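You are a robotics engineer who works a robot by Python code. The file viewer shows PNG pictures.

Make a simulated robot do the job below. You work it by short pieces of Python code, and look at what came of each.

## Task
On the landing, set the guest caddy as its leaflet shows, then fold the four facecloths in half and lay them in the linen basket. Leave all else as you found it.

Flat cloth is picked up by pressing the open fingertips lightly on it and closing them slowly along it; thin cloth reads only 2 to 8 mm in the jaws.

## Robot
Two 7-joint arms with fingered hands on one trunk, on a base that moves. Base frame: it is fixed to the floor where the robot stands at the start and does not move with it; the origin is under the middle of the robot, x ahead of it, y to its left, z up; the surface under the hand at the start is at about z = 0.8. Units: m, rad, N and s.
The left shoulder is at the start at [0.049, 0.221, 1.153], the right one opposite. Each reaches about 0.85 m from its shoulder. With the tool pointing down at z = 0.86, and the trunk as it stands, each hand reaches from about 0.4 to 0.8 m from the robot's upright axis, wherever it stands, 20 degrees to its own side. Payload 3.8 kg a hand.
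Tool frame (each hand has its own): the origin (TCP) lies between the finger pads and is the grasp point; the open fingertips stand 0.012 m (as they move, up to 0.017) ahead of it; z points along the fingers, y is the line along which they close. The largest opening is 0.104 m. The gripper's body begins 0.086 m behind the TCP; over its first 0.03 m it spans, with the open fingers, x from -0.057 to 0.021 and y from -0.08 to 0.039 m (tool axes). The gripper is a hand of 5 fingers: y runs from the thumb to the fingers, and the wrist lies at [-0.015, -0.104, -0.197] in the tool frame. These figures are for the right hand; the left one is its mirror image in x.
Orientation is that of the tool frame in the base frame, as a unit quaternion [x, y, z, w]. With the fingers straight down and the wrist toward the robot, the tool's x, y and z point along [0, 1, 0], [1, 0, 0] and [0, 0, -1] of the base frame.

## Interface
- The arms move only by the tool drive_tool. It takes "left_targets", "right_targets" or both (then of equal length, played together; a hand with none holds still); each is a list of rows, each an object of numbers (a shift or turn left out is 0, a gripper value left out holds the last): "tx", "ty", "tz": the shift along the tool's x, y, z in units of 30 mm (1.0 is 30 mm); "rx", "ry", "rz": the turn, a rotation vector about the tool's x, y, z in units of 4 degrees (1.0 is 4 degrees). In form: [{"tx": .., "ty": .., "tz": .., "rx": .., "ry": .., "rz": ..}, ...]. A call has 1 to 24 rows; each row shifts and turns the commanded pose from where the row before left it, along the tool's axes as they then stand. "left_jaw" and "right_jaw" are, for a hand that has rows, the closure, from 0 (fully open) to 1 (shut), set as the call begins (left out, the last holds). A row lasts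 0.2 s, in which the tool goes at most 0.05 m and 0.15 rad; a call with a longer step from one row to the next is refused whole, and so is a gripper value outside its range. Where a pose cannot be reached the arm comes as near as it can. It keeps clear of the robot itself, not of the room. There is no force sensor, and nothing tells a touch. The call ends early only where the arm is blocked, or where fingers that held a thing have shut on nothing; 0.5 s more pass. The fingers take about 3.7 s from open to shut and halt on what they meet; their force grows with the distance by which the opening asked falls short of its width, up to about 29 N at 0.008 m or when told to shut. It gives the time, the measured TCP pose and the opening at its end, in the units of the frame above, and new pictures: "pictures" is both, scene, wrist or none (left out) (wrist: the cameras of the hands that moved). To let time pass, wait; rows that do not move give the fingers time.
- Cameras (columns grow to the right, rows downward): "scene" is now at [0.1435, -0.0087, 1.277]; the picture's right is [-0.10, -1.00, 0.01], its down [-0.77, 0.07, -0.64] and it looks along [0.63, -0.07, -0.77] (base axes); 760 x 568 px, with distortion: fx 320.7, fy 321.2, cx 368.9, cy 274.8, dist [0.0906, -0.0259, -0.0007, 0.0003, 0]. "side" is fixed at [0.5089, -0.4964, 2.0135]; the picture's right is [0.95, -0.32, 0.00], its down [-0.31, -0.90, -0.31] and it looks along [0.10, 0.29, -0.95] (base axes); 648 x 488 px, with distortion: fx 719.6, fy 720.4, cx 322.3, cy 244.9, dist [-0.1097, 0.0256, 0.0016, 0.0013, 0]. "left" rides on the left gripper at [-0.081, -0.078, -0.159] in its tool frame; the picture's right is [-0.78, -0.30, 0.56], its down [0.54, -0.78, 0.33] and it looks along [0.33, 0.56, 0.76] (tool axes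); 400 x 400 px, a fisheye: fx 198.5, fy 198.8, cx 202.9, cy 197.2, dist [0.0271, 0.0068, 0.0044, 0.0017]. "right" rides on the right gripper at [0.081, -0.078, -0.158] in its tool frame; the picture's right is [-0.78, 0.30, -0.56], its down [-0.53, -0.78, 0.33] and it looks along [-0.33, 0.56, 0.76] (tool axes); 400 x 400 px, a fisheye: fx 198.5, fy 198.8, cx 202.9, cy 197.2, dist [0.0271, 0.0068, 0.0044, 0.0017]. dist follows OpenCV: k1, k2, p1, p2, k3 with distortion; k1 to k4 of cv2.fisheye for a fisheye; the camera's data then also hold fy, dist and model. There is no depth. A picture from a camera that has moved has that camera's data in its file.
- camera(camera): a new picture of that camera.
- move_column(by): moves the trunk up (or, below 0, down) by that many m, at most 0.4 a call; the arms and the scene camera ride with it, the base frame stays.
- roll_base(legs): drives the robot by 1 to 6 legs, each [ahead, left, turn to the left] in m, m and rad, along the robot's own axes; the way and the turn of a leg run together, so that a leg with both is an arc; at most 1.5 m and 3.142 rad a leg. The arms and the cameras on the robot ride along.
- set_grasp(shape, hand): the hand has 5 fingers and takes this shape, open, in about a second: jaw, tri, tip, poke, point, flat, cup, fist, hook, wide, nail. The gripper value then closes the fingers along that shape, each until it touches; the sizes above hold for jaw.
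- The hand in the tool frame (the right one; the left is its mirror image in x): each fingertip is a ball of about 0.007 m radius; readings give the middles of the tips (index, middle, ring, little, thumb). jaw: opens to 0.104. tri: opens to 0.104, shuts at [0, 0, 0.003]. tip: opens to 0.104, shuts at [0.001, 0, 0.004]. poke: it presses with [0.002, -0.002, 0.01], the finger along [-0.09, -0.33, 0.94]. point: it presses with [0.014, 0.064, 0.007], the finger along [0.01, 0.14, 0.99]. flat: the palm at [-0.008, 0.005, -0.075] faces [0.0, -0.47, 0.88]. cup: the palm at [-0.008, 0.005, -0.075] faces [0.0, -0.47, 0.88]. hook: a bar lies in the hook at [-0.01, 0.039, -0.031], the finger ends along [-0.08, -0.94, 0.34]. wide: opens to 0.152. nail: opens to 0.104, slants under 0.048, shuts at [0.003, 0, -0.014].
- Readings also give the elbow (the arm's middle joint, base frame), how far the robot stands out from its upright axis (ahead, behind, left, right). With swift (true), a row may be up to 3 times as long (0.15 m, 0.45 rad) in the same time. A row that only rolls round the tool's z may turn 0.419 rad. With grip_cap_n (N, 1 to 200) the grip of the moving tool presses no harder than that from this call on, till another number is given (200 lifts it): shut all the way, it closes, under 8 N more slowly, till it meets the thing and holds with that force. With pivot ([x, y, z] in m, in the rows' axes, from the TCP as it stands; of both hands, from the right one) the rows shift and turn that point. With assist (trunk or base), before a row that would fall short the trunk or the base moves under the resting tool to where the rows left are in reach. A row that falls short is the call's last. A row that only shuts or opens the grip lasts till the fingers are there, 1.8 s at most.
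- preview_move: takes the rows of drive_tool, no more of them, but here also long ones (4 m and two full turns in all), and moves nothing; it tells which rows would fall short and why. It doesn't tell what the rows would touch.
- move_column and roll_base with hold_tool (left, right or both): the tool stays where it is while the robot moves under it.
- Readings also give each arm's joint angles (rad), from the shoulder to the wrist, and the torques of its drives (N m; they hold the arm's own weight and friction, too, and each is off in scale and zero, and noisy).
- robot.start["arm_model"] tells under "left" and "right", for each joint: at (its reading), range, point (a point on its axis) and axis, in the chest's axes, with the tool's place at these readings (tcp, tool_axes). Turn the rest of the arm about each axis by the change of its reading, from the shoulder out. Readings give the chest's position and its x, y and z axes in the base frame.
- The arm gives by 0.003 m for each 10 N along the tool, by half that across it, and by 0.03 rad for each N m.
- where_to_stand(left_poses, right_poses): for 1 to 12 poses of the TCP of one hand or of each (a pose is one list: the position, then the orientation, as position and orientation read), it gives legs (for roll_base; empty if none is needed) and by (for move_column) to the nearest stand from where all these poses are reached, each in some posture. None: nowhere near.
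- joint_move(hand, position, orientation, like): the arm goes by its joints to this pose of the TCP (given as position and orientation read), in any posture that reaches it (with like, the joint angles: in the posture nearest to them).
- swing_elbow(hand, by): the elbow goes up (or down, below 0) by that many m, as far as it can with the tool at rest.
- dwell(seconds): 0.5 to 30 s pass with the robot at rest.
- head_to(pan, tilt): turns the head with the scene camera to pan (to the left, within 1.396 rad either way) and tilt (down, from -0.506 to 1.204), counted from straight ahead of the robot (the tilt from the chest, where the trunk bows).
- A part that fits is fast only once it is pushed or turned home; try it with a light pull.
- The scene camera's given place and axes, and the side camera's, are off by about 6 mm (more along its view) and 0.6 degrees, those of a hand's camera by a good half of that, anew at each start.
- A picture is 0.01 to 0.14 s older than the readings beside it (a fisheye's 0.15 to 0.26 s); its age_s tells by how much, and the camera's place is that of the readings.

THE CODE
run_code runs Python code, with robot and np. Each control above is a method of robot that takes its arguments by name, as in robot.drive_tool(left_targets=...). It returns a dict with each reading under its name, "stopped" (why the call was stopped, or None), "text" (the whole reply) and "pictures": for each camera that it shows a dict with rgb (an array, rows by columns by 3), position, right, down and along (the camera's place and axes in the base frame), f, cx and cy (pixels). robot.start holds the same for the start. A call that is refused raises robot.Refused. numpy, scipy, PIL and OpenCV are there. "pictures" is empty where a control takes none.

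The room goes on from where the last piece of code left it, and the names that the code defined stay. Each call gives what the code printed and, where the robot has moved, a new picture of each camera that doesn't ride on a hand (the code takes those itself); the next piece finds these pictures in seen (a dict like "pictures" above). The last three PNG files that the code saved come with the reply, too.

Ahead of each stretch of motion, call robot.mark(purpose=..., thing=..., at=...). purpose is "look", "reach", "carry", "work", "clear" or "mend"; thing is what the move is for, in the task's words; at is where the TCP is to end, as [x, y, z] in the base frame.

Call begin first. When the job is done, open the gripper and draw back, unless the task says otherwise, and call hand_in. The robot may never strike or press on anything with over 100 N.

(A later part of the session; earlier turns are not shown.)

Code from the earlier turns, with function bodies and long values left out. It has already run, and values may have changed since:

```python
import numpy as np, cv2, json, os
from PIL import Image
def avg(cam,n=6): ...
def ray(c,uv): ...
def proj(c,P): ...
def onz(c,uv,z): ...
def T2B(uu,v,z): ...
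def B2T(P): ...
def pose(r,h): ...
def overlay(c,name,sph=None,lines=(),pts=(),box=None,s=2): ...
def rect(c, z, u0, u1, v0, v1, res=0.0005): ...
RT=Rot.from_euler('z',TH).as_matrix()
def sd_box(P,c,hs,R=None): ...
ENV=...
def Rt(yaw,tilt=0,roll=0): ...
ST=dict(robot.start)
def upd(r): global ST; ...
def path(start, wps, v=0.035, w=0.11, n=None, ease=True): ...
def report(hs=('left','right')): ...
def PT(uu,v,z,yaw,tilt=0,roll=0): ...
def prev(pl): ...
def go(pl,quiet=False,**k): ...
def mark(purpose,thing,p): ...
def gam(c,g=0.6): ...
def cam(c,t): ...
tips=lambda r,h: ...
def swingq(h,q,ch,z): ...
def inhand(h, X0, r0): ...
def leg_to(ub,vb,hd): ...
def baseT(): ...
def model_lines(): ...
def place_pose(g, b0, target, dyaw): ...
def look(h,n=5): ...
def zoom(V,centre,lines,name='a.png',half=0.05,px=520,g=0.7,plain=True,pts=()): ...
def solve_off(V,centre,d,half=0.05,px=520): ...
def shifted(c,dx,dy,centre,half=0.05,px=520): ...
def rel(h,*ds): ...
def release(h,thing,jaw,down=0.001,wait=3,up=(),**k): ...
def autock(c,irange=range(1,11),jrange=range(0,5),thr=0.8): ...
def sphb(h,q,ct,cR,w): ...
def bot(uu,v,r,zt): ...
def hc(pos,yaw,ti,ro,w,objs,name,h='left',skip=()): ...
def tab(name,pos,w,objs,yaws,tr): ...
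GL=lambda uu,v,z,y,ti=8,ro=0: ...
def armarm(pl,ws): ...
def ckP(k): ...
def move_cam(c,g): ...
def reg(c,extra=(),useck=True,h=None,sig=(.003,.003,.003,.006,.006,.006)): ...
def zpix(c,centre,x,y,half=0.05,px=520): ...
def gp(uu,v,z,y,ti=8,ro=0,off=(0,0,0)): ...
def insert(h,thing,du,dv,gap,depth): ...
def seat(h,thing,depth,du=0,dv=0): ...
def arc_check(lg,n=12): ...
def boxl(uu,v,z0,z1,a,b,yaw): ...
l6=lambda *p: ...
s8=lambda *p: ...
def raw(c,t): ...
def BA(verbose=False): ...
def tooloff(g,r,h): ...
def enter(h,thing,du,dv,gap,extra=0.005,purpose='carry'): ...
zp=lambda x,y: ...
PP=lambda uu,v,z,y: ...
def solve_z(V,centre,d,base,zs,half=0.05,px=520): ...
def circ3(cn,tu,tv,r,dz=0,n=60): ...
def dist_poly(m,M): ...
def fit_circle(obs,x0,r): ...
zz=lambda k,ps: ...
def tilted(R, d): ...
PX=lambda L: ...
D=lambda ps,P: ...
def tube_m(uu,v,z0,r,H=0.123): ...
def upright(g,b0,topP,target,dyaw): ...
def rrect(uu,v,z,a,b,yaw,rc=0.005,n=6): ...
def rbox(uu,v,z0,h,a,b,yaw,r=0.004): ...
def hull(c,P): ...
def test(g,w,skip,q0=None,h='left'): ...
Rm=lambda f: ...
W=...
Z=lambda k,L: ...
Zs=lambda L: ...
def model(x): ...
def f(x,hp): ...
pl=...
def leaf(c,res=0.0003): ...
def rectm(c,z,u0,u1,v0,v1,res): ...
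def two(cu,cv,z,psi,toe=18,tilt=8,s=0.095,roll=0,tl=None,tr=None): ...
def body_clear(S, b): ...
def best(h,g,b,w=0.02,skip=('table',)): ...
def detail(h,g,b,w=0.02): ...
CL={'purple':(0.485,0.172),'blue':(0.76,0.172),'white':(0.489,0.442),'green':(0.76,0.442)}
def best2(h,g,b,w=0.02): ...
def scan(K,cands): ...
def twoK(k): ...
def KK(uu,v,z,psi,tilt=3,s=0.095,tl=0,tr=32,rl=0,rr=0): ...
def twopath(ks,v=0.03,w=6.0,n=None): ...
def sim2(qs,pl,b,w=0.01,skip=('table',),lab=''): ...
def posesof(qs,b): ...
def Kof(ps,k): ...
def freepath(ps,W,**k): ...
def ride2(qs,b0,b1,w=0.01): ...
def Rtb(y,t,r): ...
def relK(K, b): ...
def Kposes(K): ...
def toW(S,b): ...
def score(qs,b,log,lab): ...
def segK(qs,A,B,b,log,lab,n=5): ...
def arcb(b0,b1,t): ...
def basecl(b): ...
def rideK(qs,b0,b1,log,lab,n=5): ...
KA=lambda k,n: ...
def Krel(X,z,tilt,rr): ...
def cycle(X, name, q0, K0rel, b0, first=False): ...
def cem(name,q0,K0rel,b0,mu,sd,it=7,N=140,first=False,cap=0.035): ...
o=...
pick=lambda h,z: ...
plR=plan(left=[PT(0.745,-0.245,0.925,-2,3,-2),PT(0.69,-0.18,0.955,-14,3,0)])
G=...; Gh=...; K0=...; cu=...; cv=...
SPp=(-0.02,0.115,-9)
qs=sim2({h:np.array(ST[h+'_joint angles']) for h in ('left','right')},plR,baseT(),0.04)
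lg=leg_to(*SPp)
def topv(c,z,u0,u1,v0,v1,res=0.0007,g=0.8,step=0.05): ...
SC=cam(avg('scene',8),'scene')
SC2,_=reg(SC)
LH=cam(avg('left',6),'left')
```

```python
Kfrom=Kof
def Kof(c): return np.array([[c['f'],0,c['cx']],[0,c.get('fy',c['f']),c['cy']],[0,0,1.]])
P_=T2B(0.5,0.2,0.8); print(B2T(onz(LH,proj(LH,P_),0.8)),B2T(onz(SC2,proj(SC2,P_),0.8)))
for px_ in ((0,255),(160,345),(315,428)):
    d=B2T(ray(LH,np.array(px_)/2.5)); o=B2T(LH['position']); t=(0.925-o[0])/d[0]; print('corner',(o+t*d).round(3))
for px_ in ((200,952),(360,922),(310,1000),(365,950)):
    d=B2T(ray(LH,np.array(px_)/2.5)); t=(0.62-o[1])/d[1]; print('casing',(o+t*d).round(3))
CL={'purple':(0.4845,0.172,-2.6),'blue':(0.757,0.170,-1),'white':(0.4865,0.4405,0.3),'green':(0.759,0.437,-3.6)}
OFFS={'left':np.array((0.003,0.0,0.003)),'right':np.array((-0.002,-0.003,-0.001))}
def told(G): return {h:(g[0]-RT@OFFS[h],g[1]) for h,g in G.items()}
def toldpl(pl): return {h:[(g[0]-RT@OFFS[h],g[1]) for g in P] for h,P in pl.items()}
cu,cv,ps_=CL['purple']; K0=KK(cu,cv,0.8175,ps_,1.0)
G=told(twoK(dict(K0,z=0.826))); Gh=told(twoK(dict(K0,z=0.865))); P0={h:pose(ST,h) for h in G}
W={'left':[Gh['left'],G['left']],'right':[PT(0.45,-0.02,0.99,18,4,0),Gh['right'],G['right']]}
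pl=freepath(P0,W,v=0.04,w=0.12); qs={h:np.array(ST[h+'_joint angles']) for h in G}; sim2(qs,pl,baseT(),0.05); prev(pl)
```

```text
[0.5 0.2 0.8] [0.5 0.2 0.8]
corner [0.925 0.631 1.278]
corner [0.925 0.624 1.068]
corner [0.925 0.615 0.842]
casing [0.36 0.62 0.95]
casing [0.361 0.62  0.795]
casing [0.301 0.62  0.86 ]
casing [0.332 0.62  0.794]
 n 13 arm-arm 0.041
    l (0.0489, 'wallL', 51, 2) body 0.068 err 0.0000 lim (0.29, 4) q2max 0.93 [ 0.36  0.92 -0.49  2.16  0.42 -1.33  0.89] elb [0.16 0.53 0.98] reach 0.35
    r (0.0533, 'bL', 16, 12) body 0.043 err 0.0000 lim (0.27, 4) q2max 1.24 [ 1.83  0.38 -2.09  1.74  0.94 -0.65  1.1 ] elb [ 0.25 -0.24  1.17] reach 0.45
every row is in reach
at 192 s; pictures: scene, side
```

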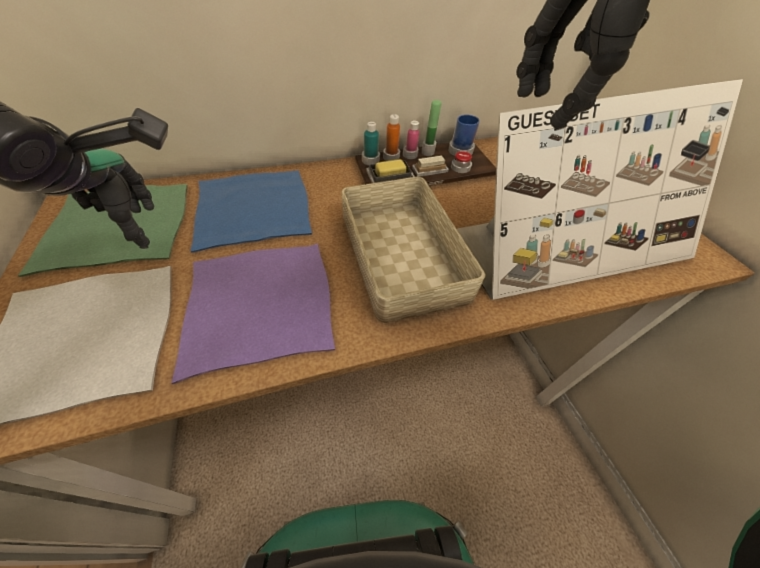

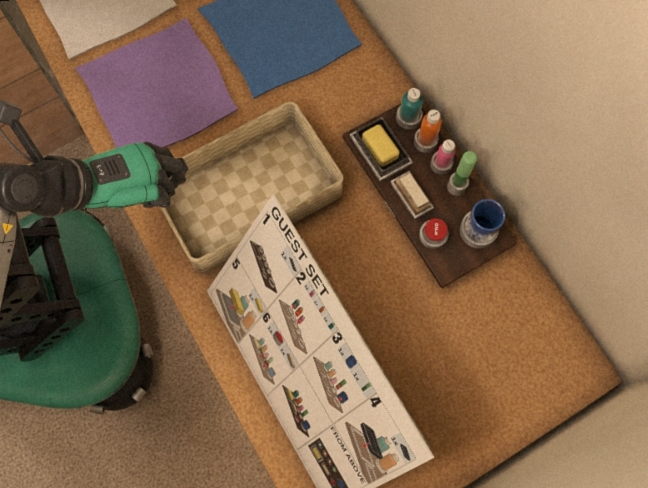

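```python
ENV['wallL']=lambda P:np.minimum(sd_box(P,(0.635,0.92,1.0),(0.365,0.31,1.0)),sd_box(P,(0.315,0.90,1.0),(0.045,0.305,1.0)))
mark('reach','purple facecloth',G['left'][0]); go(pl,left_jaw=0.52,right_jaw=0.52)
def tipz():
    for h in ('left','right'): print(h,B2T(tips(ST,h))[[0,1,4]].round(4).tolist(),ST[h+'_joint torques'])
tipz()
def look2(n=3): return dict(left=cam(avg('left',n),'left'),right=cam(avg('right',n),'right'),scene=cam(avg('scene',n),'scene'),side=cam(avg('side',n),'side'))
V=look2(4); allt=list(tips(ST,'left'))+list(tips(ST,'right'))
Image.fromarray(np.vstack([np.hstack([topv(V[k],0.8065,0.33,0.64,0.01,0.33,0.0006) for k in ('left','right','scene')])])).save('a.png')
Image.fromarray(np.hstack([overlay(gam(V[k],0.8),None,pts=allt,s=2.2) for k in ('left','right')])).save('b.png')
```

```text
left uvz [0.4867 0.2668 0.8232] yaw,tilt,roll [-2.5  1.1  0.1] w 0.0498 q [0.351, 0.913, -0.487, 2.166, 0.408, -1.339, 0.895] elbow [0.165 0.533 0.973]
right uvz [0.4827 0.0798 0.8265] yaw,tilt,roll [29.5  1.  -0. ] w 0.0498 q [1.819, 0.391, -2.073, 1.756, 0.932, -0.658, 1.098] elbow [ 0.255 -0.244  1.17 ]
stopped None t 195.5 base [-0.0481, 0.1042, 0.057] chest [-0.0347, 0.1069, 1.1578] [0.9892, 0.0569, -0.1347]
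left [[0.5176, 0.2564, 0.8195], [0.5189, 0.2745, 0.8197], [0.4547, 0.2681, 0.8196]] [7.53, 6.54, 5.88, 3.66, -0.46, 0.52, 0.07]
right [[0.5065, 0.1025, 0.824], [0.5156, 0.0873, 0.8229], [0.454, 0.0635, 0.8222]] [12.86, 0.13, 10.44, -0.92, -0.43, 0.24, 0.07]
at 196 s; pictures: scene, side, a.png, b.png
```

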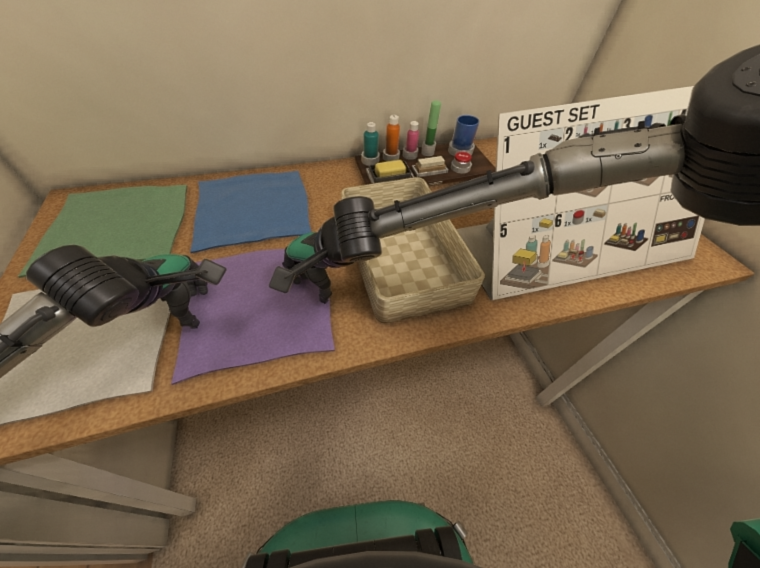

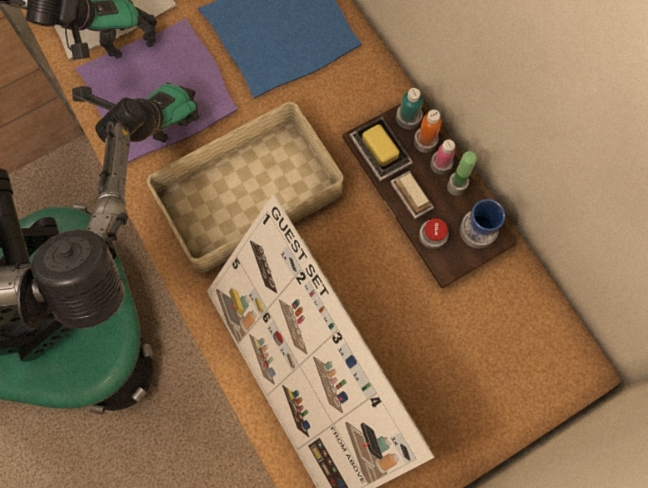

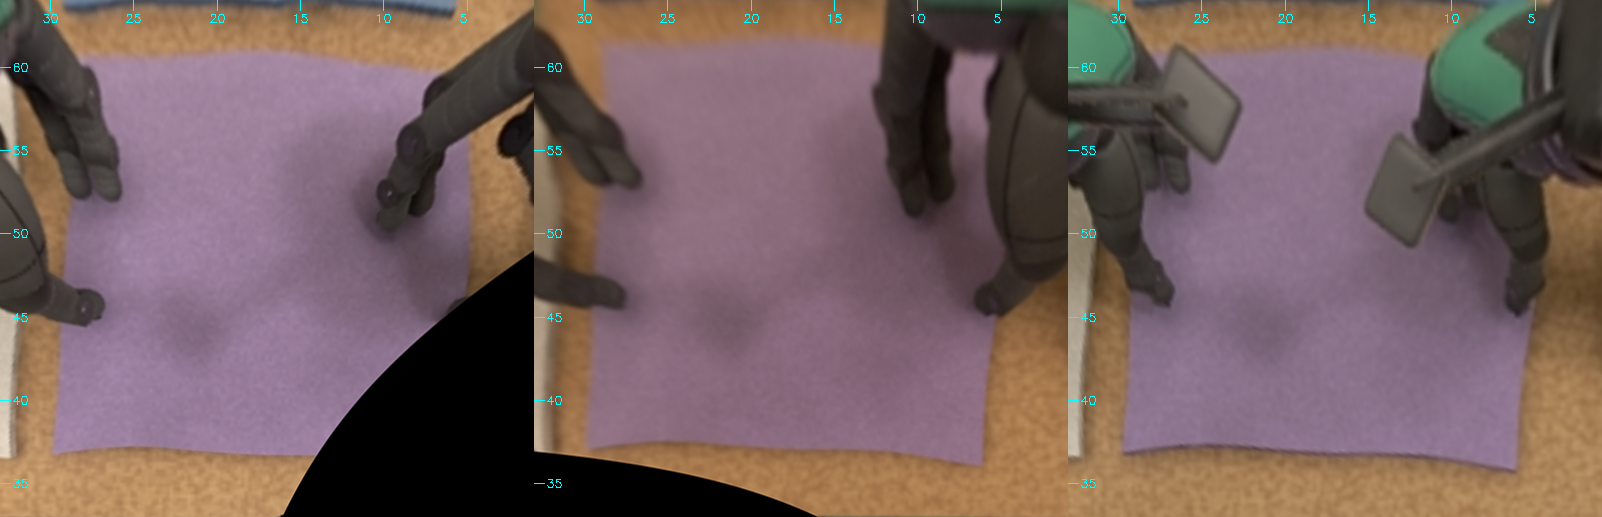

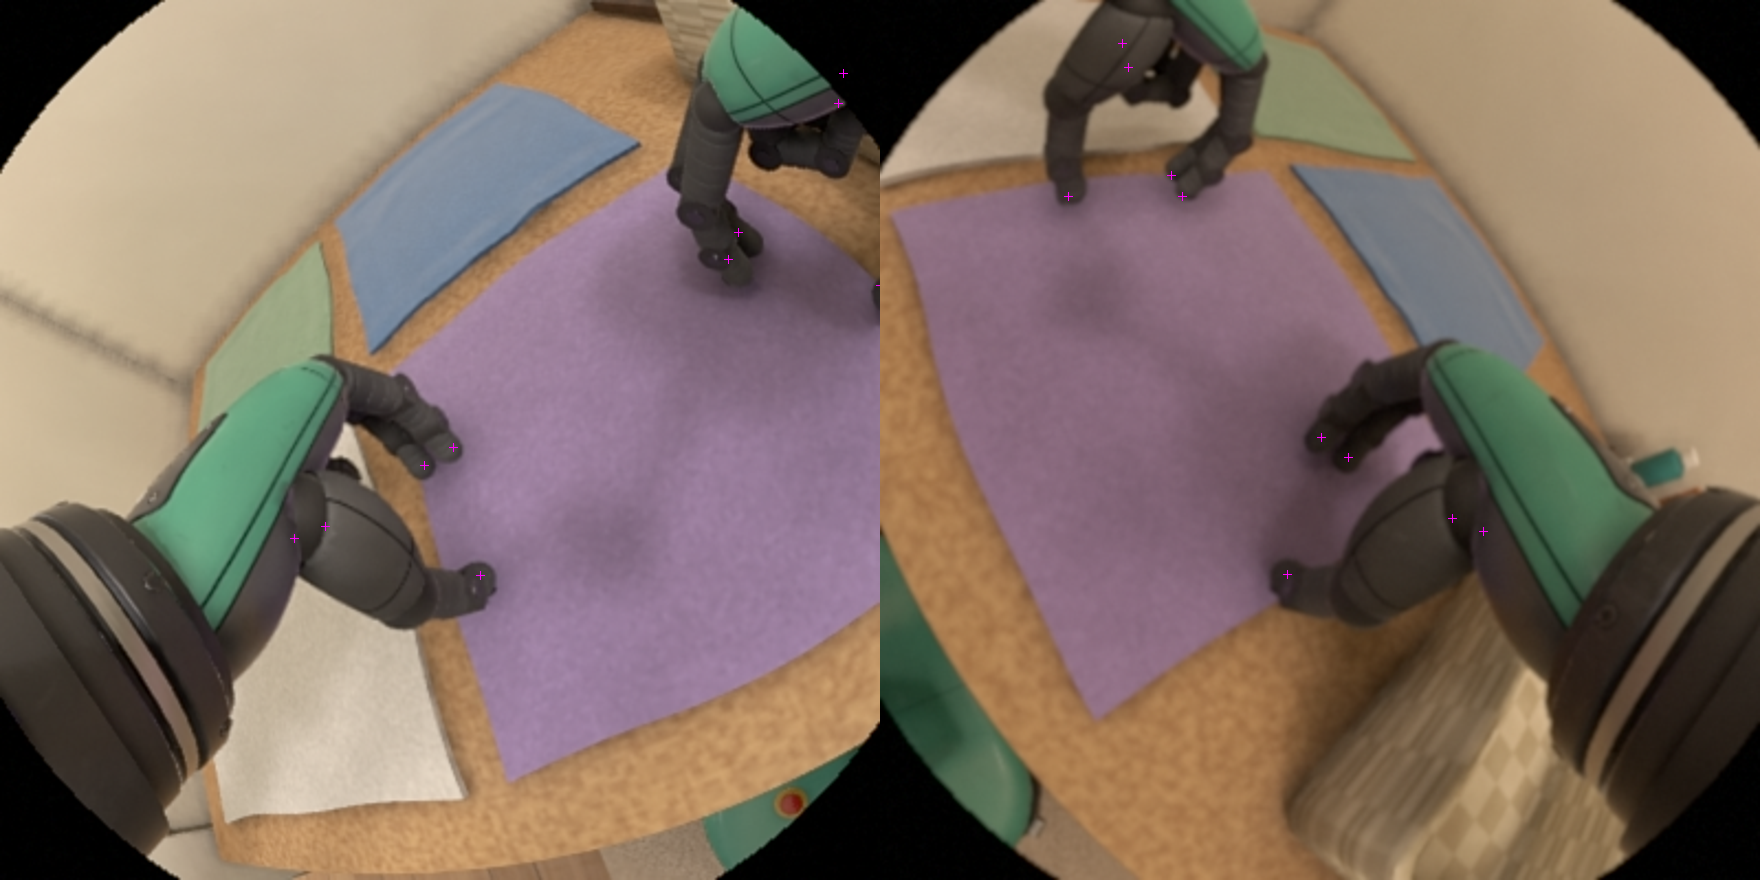

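```python
def press(dl,dr,thing,sl=(0,0),sr=(0,0),n=4,purpose='reach'):
    fs=np.sin(np.linspace(0,np.pi/2,n+1)[1:]); fl=np.minimum(1,fs*1.6)
    pl={'left':rel('left',*[(sl[0]*b,sl[1]*b,-dl*a) for a,b in zip(fs,fl)]),'right':rel('right',*[(sr[0]*b,sr[1]*b,-dr*a) for a,b in zip(fs,fl)])}
    mark(purpose,thing,pl['left'][-1][0]); go(pl,quiet=True)
    for h in pl: print(h,B2T(pose(ST,h)[0]).round(4),'err',(B2T(pose(ST,h)[0]-pl[h][-1][0])*1000).round(1))
    tipz()
press(0.0095,0.0065,'purple facecloth',sl=(0.001,0),sr=(0,0.003))
```

```text
left [0.4871 0.2674 0.8135] err [-0.7  0.6 -0.2]
right [0.4823 0.0821 0.8201] err [-0.4 -0.8  0.1]
left [[0.5179, 0.2571, 0.8098], [0.5193, 0.2751, 0.81], [0.4539, 0.2685, 0.8099]] [8.35, 6.19, 5.55, 3.86, -0.55, 0.47, 0.1]
right [[0.5061, 0.1047, 0.8175], [0.5151, 0.0896, 0.8165], [0.4536, 0.0657, 0.8158]] [11.92, -0.66, 10.0, -1.16, -0.38, 0.32, 0.02]
at 197 s; pictures: scene, side
```

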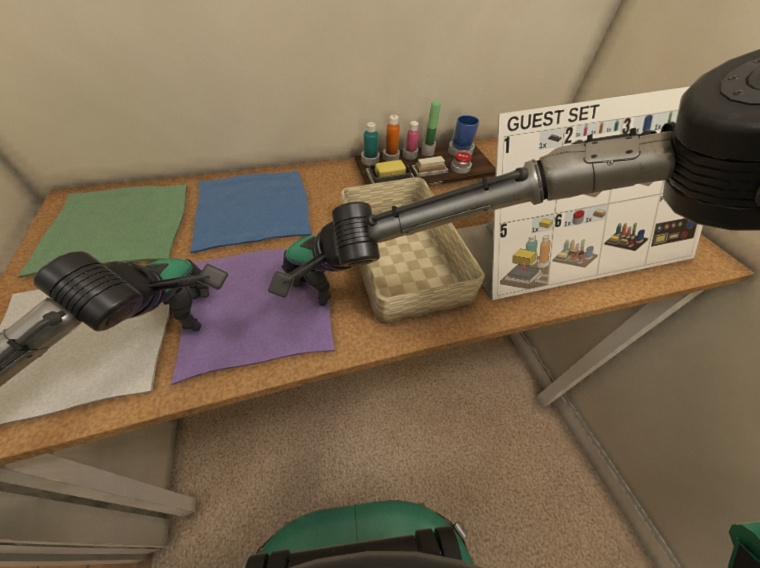

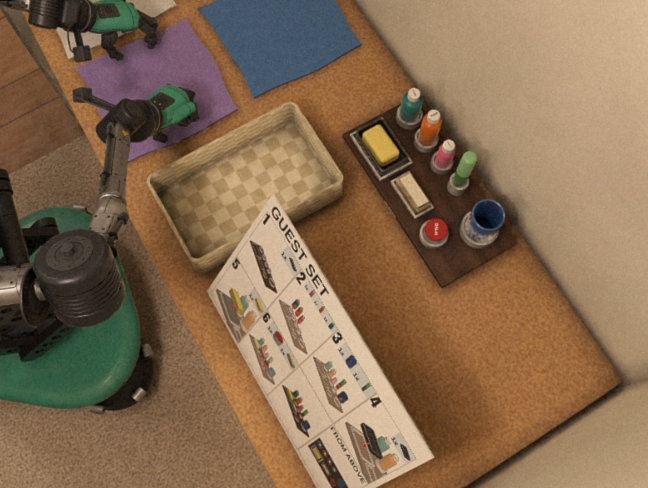

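```python
press(0.0035,0.003,'purple facecloth',n=2)
V=look2(3)
Image.fromarray(np.hstack([overlay(gam(V[k],0.7),None,box=(130,60,400,330) if k=='left' else (20,50,290,320),s=3.3) for k in ('left','right')])).save('b.png')
```

```text
left [0.4871 0.2673 0.8118] err [ 0.1 -0.1  1.8]
right [0.4826 0.0821 0.8185] err [0.3 0.  1.4]
left [[0.518, 0.2569, 0.8081], [0.5194, 0.275, 0.8083], [0.454, 0.2684, 0.8082]] [6.84, 5.88, 4.34, 3.09, -0.32, 0.24, -0.01]
right [[0.5061, 0.1059, 0.8156], [0.5155, 0.0896, 0.8149], [0.4539, 0.0657, 0.8142]] [10.98, -1.0, 7.56, -0.66, -0.13, 0.11, 0.01]
at 198 s; pictures: scene, side, b.png
```

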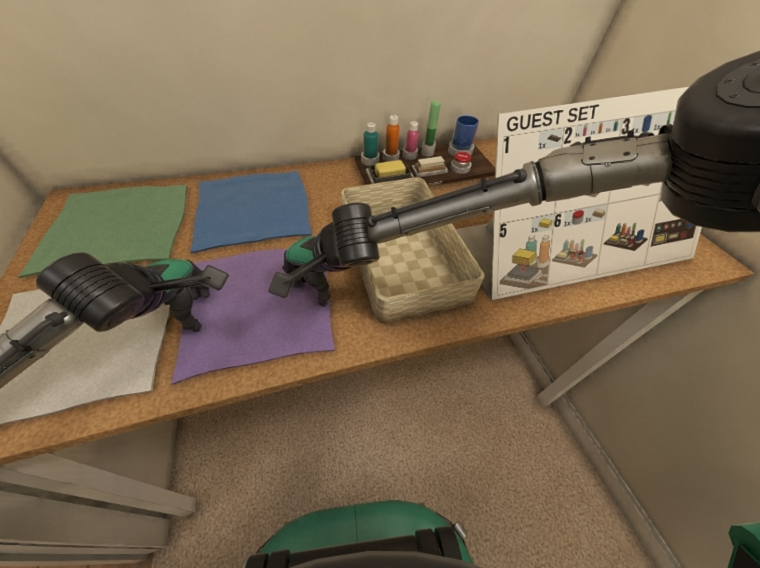

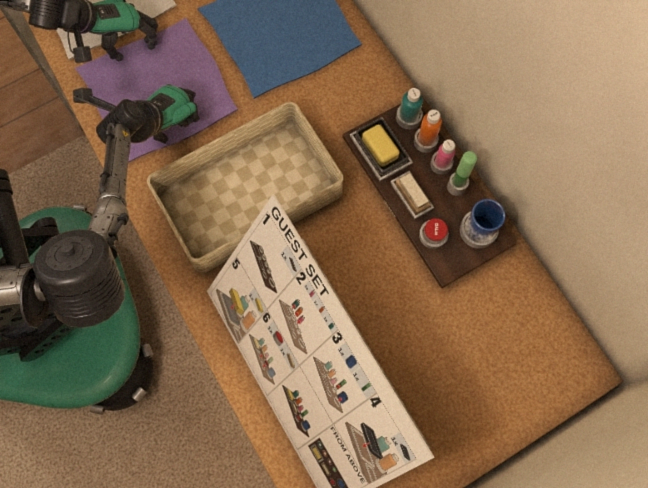

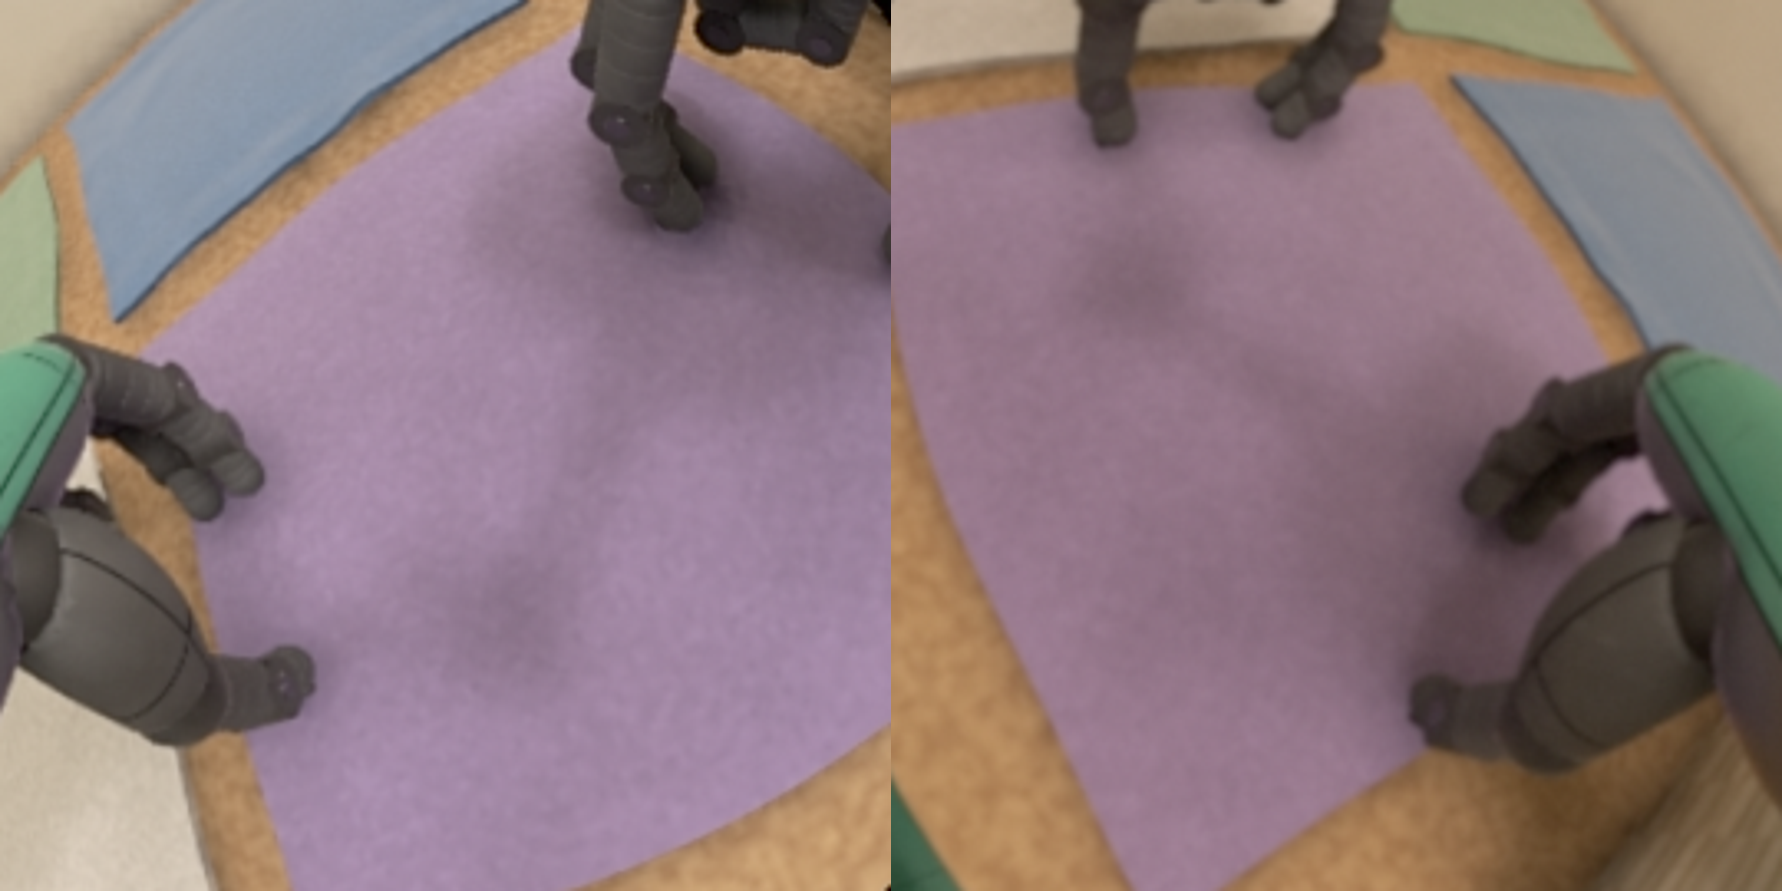

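```python
mark('work','purple facecloth',pose(ST,'left')[0])
r=upd(robot.drive_tool(left_targets=[{}],right_targets=[{}],left_jaw=1,right_jaw=1,grip_cap_n=15)); report(); tipz(); print(ST['left_fingertips'],ST['right_fingertips'])
V=look2(3)
def hands(V,name='b.png'): Image.fromarray(np.hstack([overlay(gam(V[k],0.7),None,box=(100,60,400,360) if k=='left' else (0,50,300,350),s=3) for k in ('left','right')])).save(name)
hands(V)
```

```text
left uvz [0.4874 0.2671 0.8113] yaw,tilt,roll [-2.5  1.1  0.1] w 0.0 q [0.337, 0.904, -0.499, 2.143, 0.387, -1.309, 0.897] elbow [0.163 0.531 0.97 ]
right uvz [0.4822 0.083  0.8174] yaw,tilt,roll [29.5  1.  -0. ] w 0.0036 q [1.792, 0.379, -2.072, 1.74, 0.904, -0.656, 1.11] elbow [ 0.256 -0.241  1.163]
stopped None t 201.5 base [-0.0481, 0.1042, 0.057] chest [-0.0353, 0.1071, 1.1579] [0.9893, 0.0569, -0.1342]
left [[0.4857, 0.258, 0.8076], [0.485, 0.2759, 0.8086], [0.47, 0.2673, 0.8086]] [7.27, 7.01, 4.86, 3.21, -0.46, 0.18, 0.0]
right [[0.4776, 0.0883, 0.8148], [0.4874, 0.0761, 0.8171], [0.4767, 0.0778, 0.8184]] [11.62, -0.1, 8.41, -1.08, -0.38, -0.18, 0.02]
[[-0.0092, -0.0014, 0.0037], [0.0087, -0.0028, 0.0027], [0.0245, -0.0069, -0.0611], [0.0361, -0.008, -0.0677], [-0.0006, -0.0174, 0.0024]] [[0.0069, -0.0014, 0.0026], [-0.0086, 0.0011, 0.0003], [-0.0254, -0.007, -0.0637], [-0.0352, -0.007, -0.0673], [-0.0018, -0.0073, -0.0011]]
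at 202 s; pictures: scene, side, b.png
```

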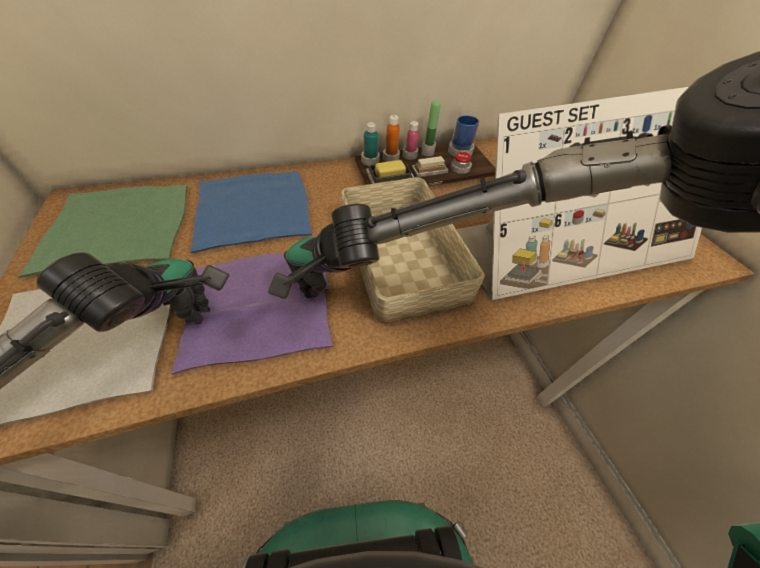

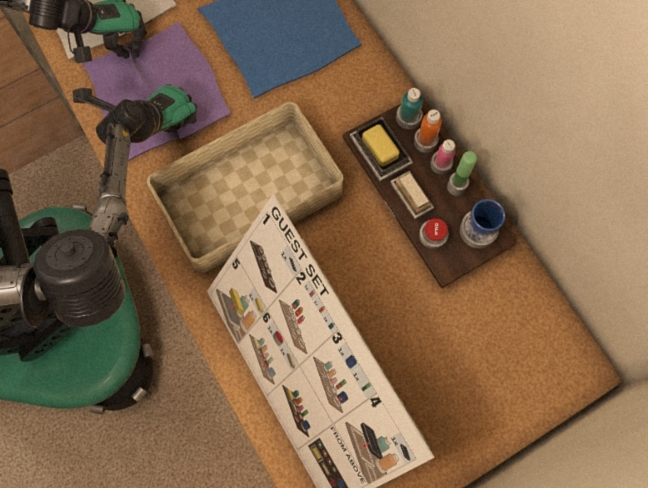

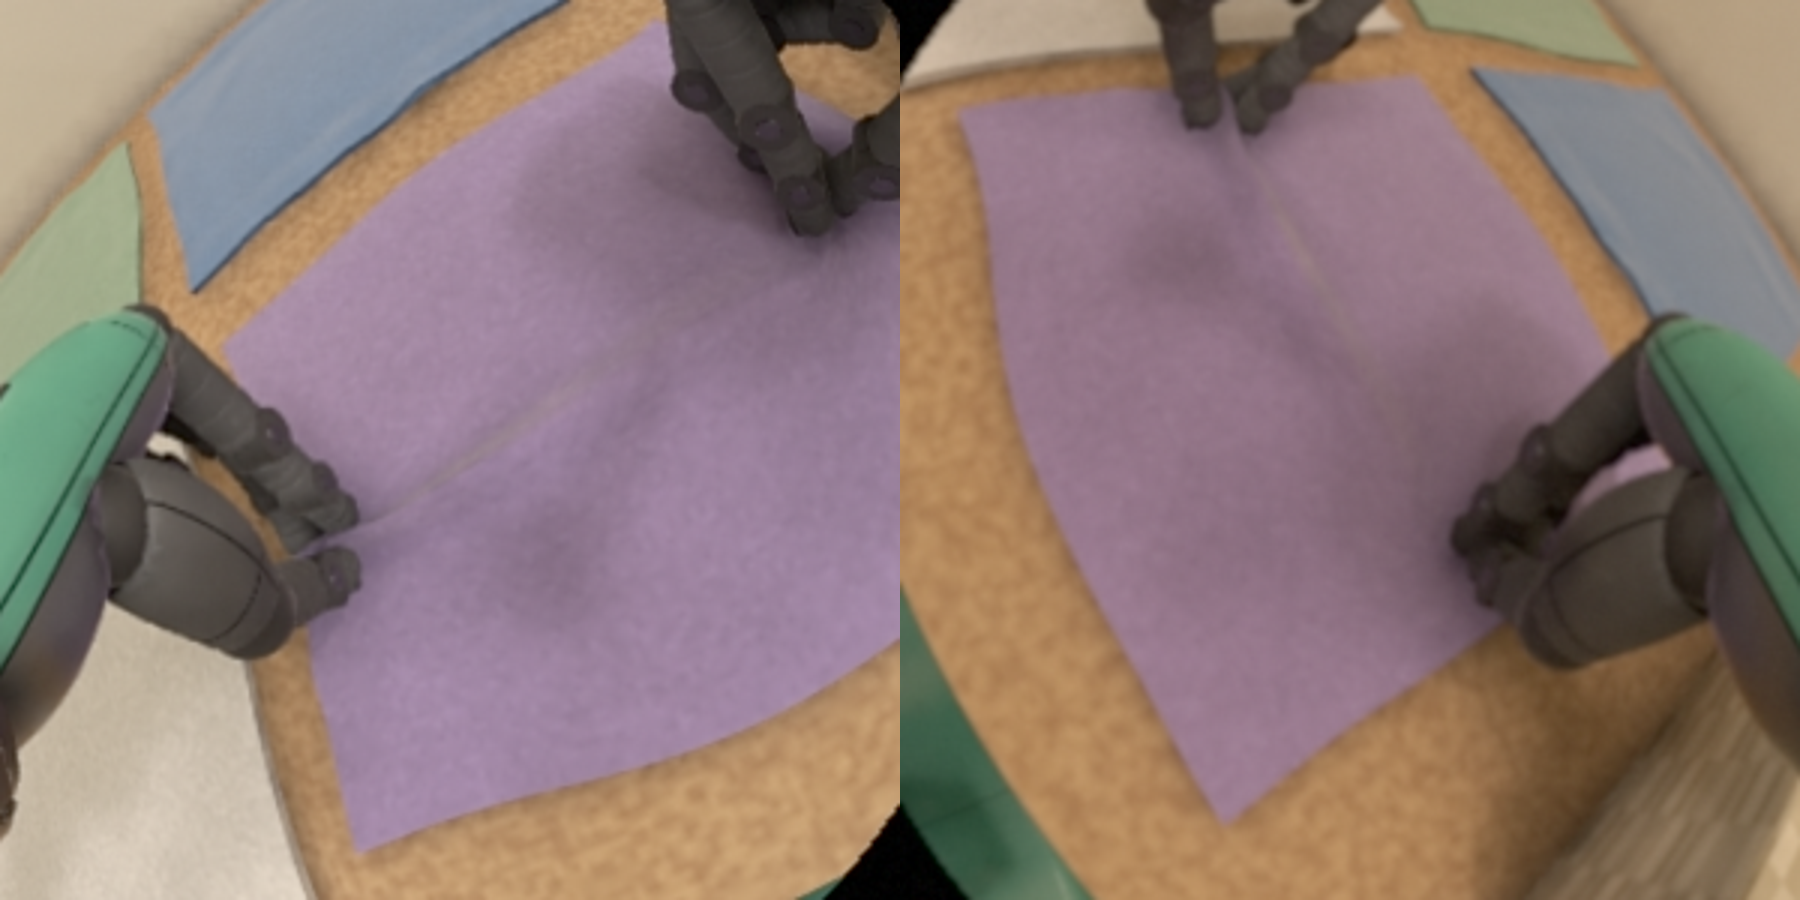

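```python
V=look2(6)
Image.fromarray(np.hstack([topv(V[k],z,0.33,0.64,0.01,0.33,0.0007) for k,z in (('left',0.8045),('right',0.811),('scene',0.8065),('side',0.8065))])).save('a.png')
pr=pose(ST,'right')[0]; pl_=pose(ST,'left')[0]
zoom(V,pr,[],half=0.05,px=460,g=0.55,plain=False,name='b.png'); zoom(V,pl_,[],half=0.05,px=460,g=0.55,plain=False,name='c.png')
```

```text
at 202 s; pictures: a.png, b.png, c.png
```

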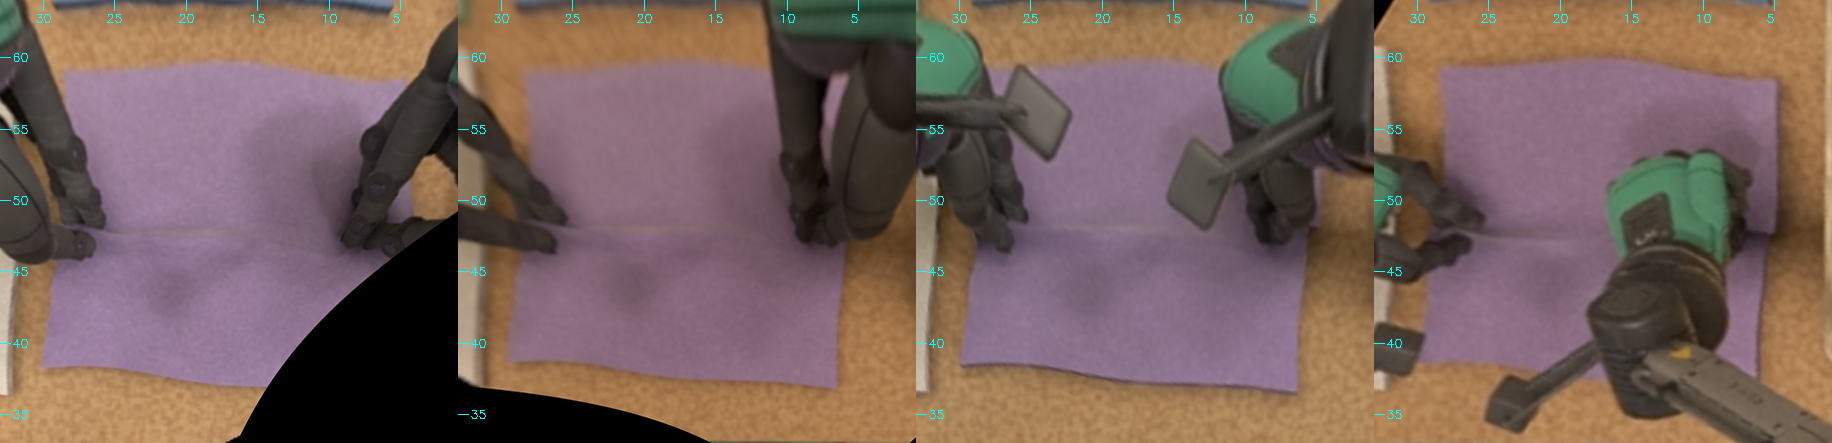

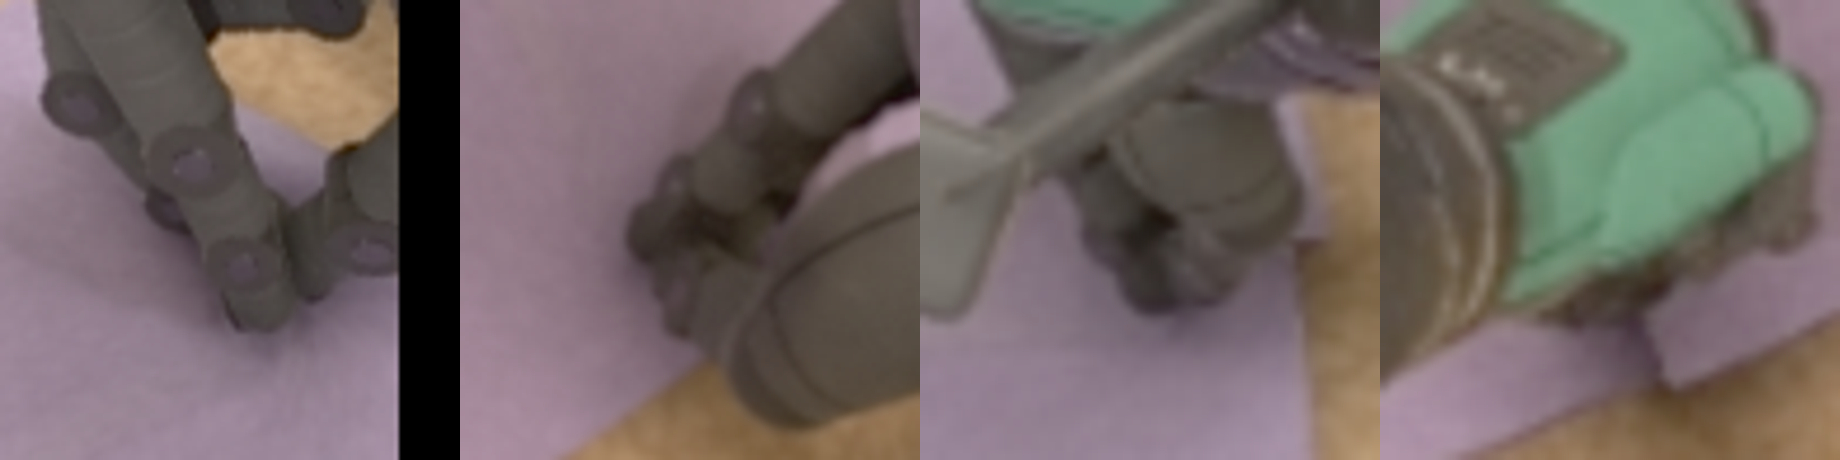

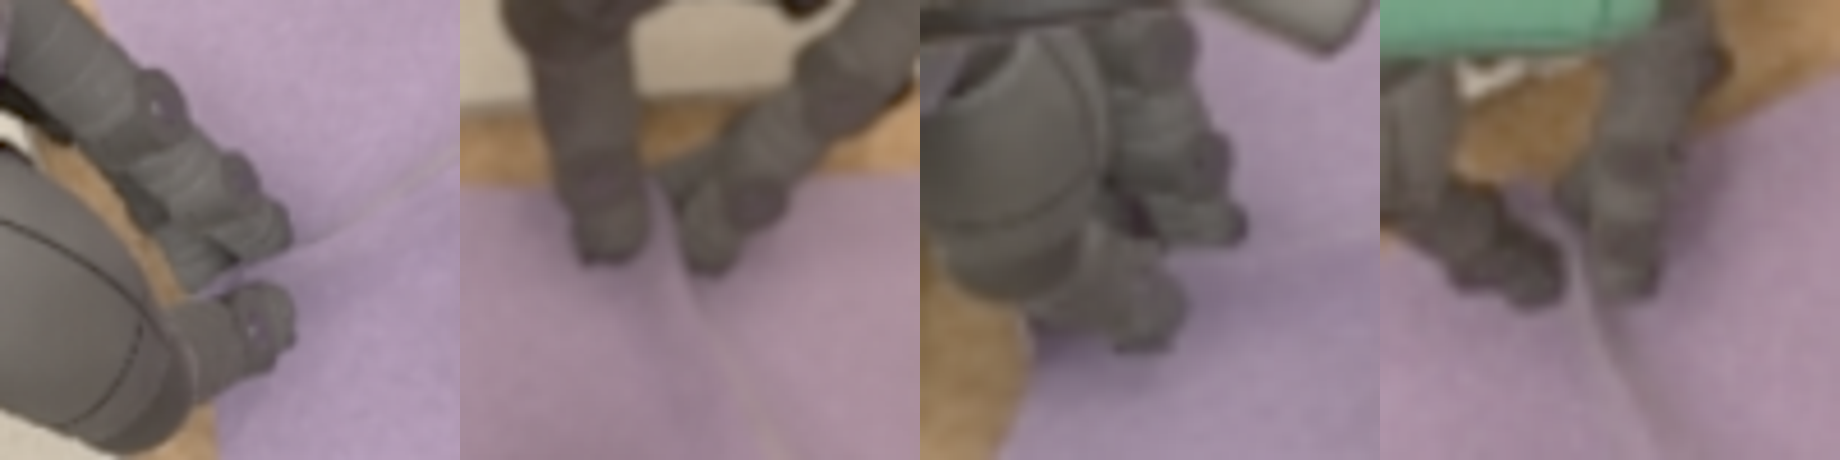

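```python
p,R=pose(ST,'right'); Rn=Rt(-2.6+9,1,8); pn=T2B(0.4805,0.0785,0.838)
pl={'right':path((p,R),[(p+np.array((0,0,0.012)),R),(pn,Rn)],v=0.012,w=0.1)}
sim2({h:np.array(ST[h+'_joint angles']) for h in ('left','right')},pl,baseT(),0.03); prev(pl)
mark('mend','purple facecloth',pn); go({'right':pl['right']},right_jaw=0.6); tipz()
V=look2(4)
Image.fromarray(np.hstack([topv(V[k],z,0.33,0.64,0.01,0.33,0.0007) for k,z in (('left',0.8045),('right',0.811),('scene',0.8065),('side',0.8065))])).save('a.png'); hands(V)
```

```text
n 8 arm-arm 0.027
    l (0.0537, 'wallL', 51, 0) body 0.070 err 0.0000 lim (0.37, 4) q2max 0.90 [ 0.34  0.9  -0.5   2.14  0.39 -1.31  0.9 ] elb [0.16 0.53 0.97] reach 0.35
    r (0.0419, 'bL', 15, 7) body 0.043 err 0.0000 lim (0.5, 3) q2max 0.42 [ 1.75  0.42 -1.97  1.81  0.8  -0.89  1.54] elb [ 0.25 -0.25  1.15] reach 0.43
every row is in reach
right uvz [0.4802 0.0782 0.8377] yaw,tilt,roll [6.3 1.1 8. ] w 0.0426 q [1.744, 0.431, -1.965, 1.826, 0.794, -0.897, 1.548] elbow [ 0.251 -0.254  1.151]
stopped None t 203.8 base [-0.0481, 0.1042, 0.057] chest [-0.0351, 0.1067, 1.1571] [0.9892, 0.0569, -0.1349]
left [[0.486, 0.2625, 0.8089], [0.4841, 0.2768, 0.8085], [0.4696, 0.266, 0.8084]] [7.52, 6.47, 5.17, 3.04, -0.69, 0.3, 0.08]
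right [[0.5068, 0.0902, 0.8356], [0.51, 0.0738, 0.8334], [0.4512, 0.0753, 0.8345]] [11.9, 0.02, 10.33, 0.14, -0.5, 0.1, 0.04]
at 204 s; pictures: scene, side, a.png, b.png
```

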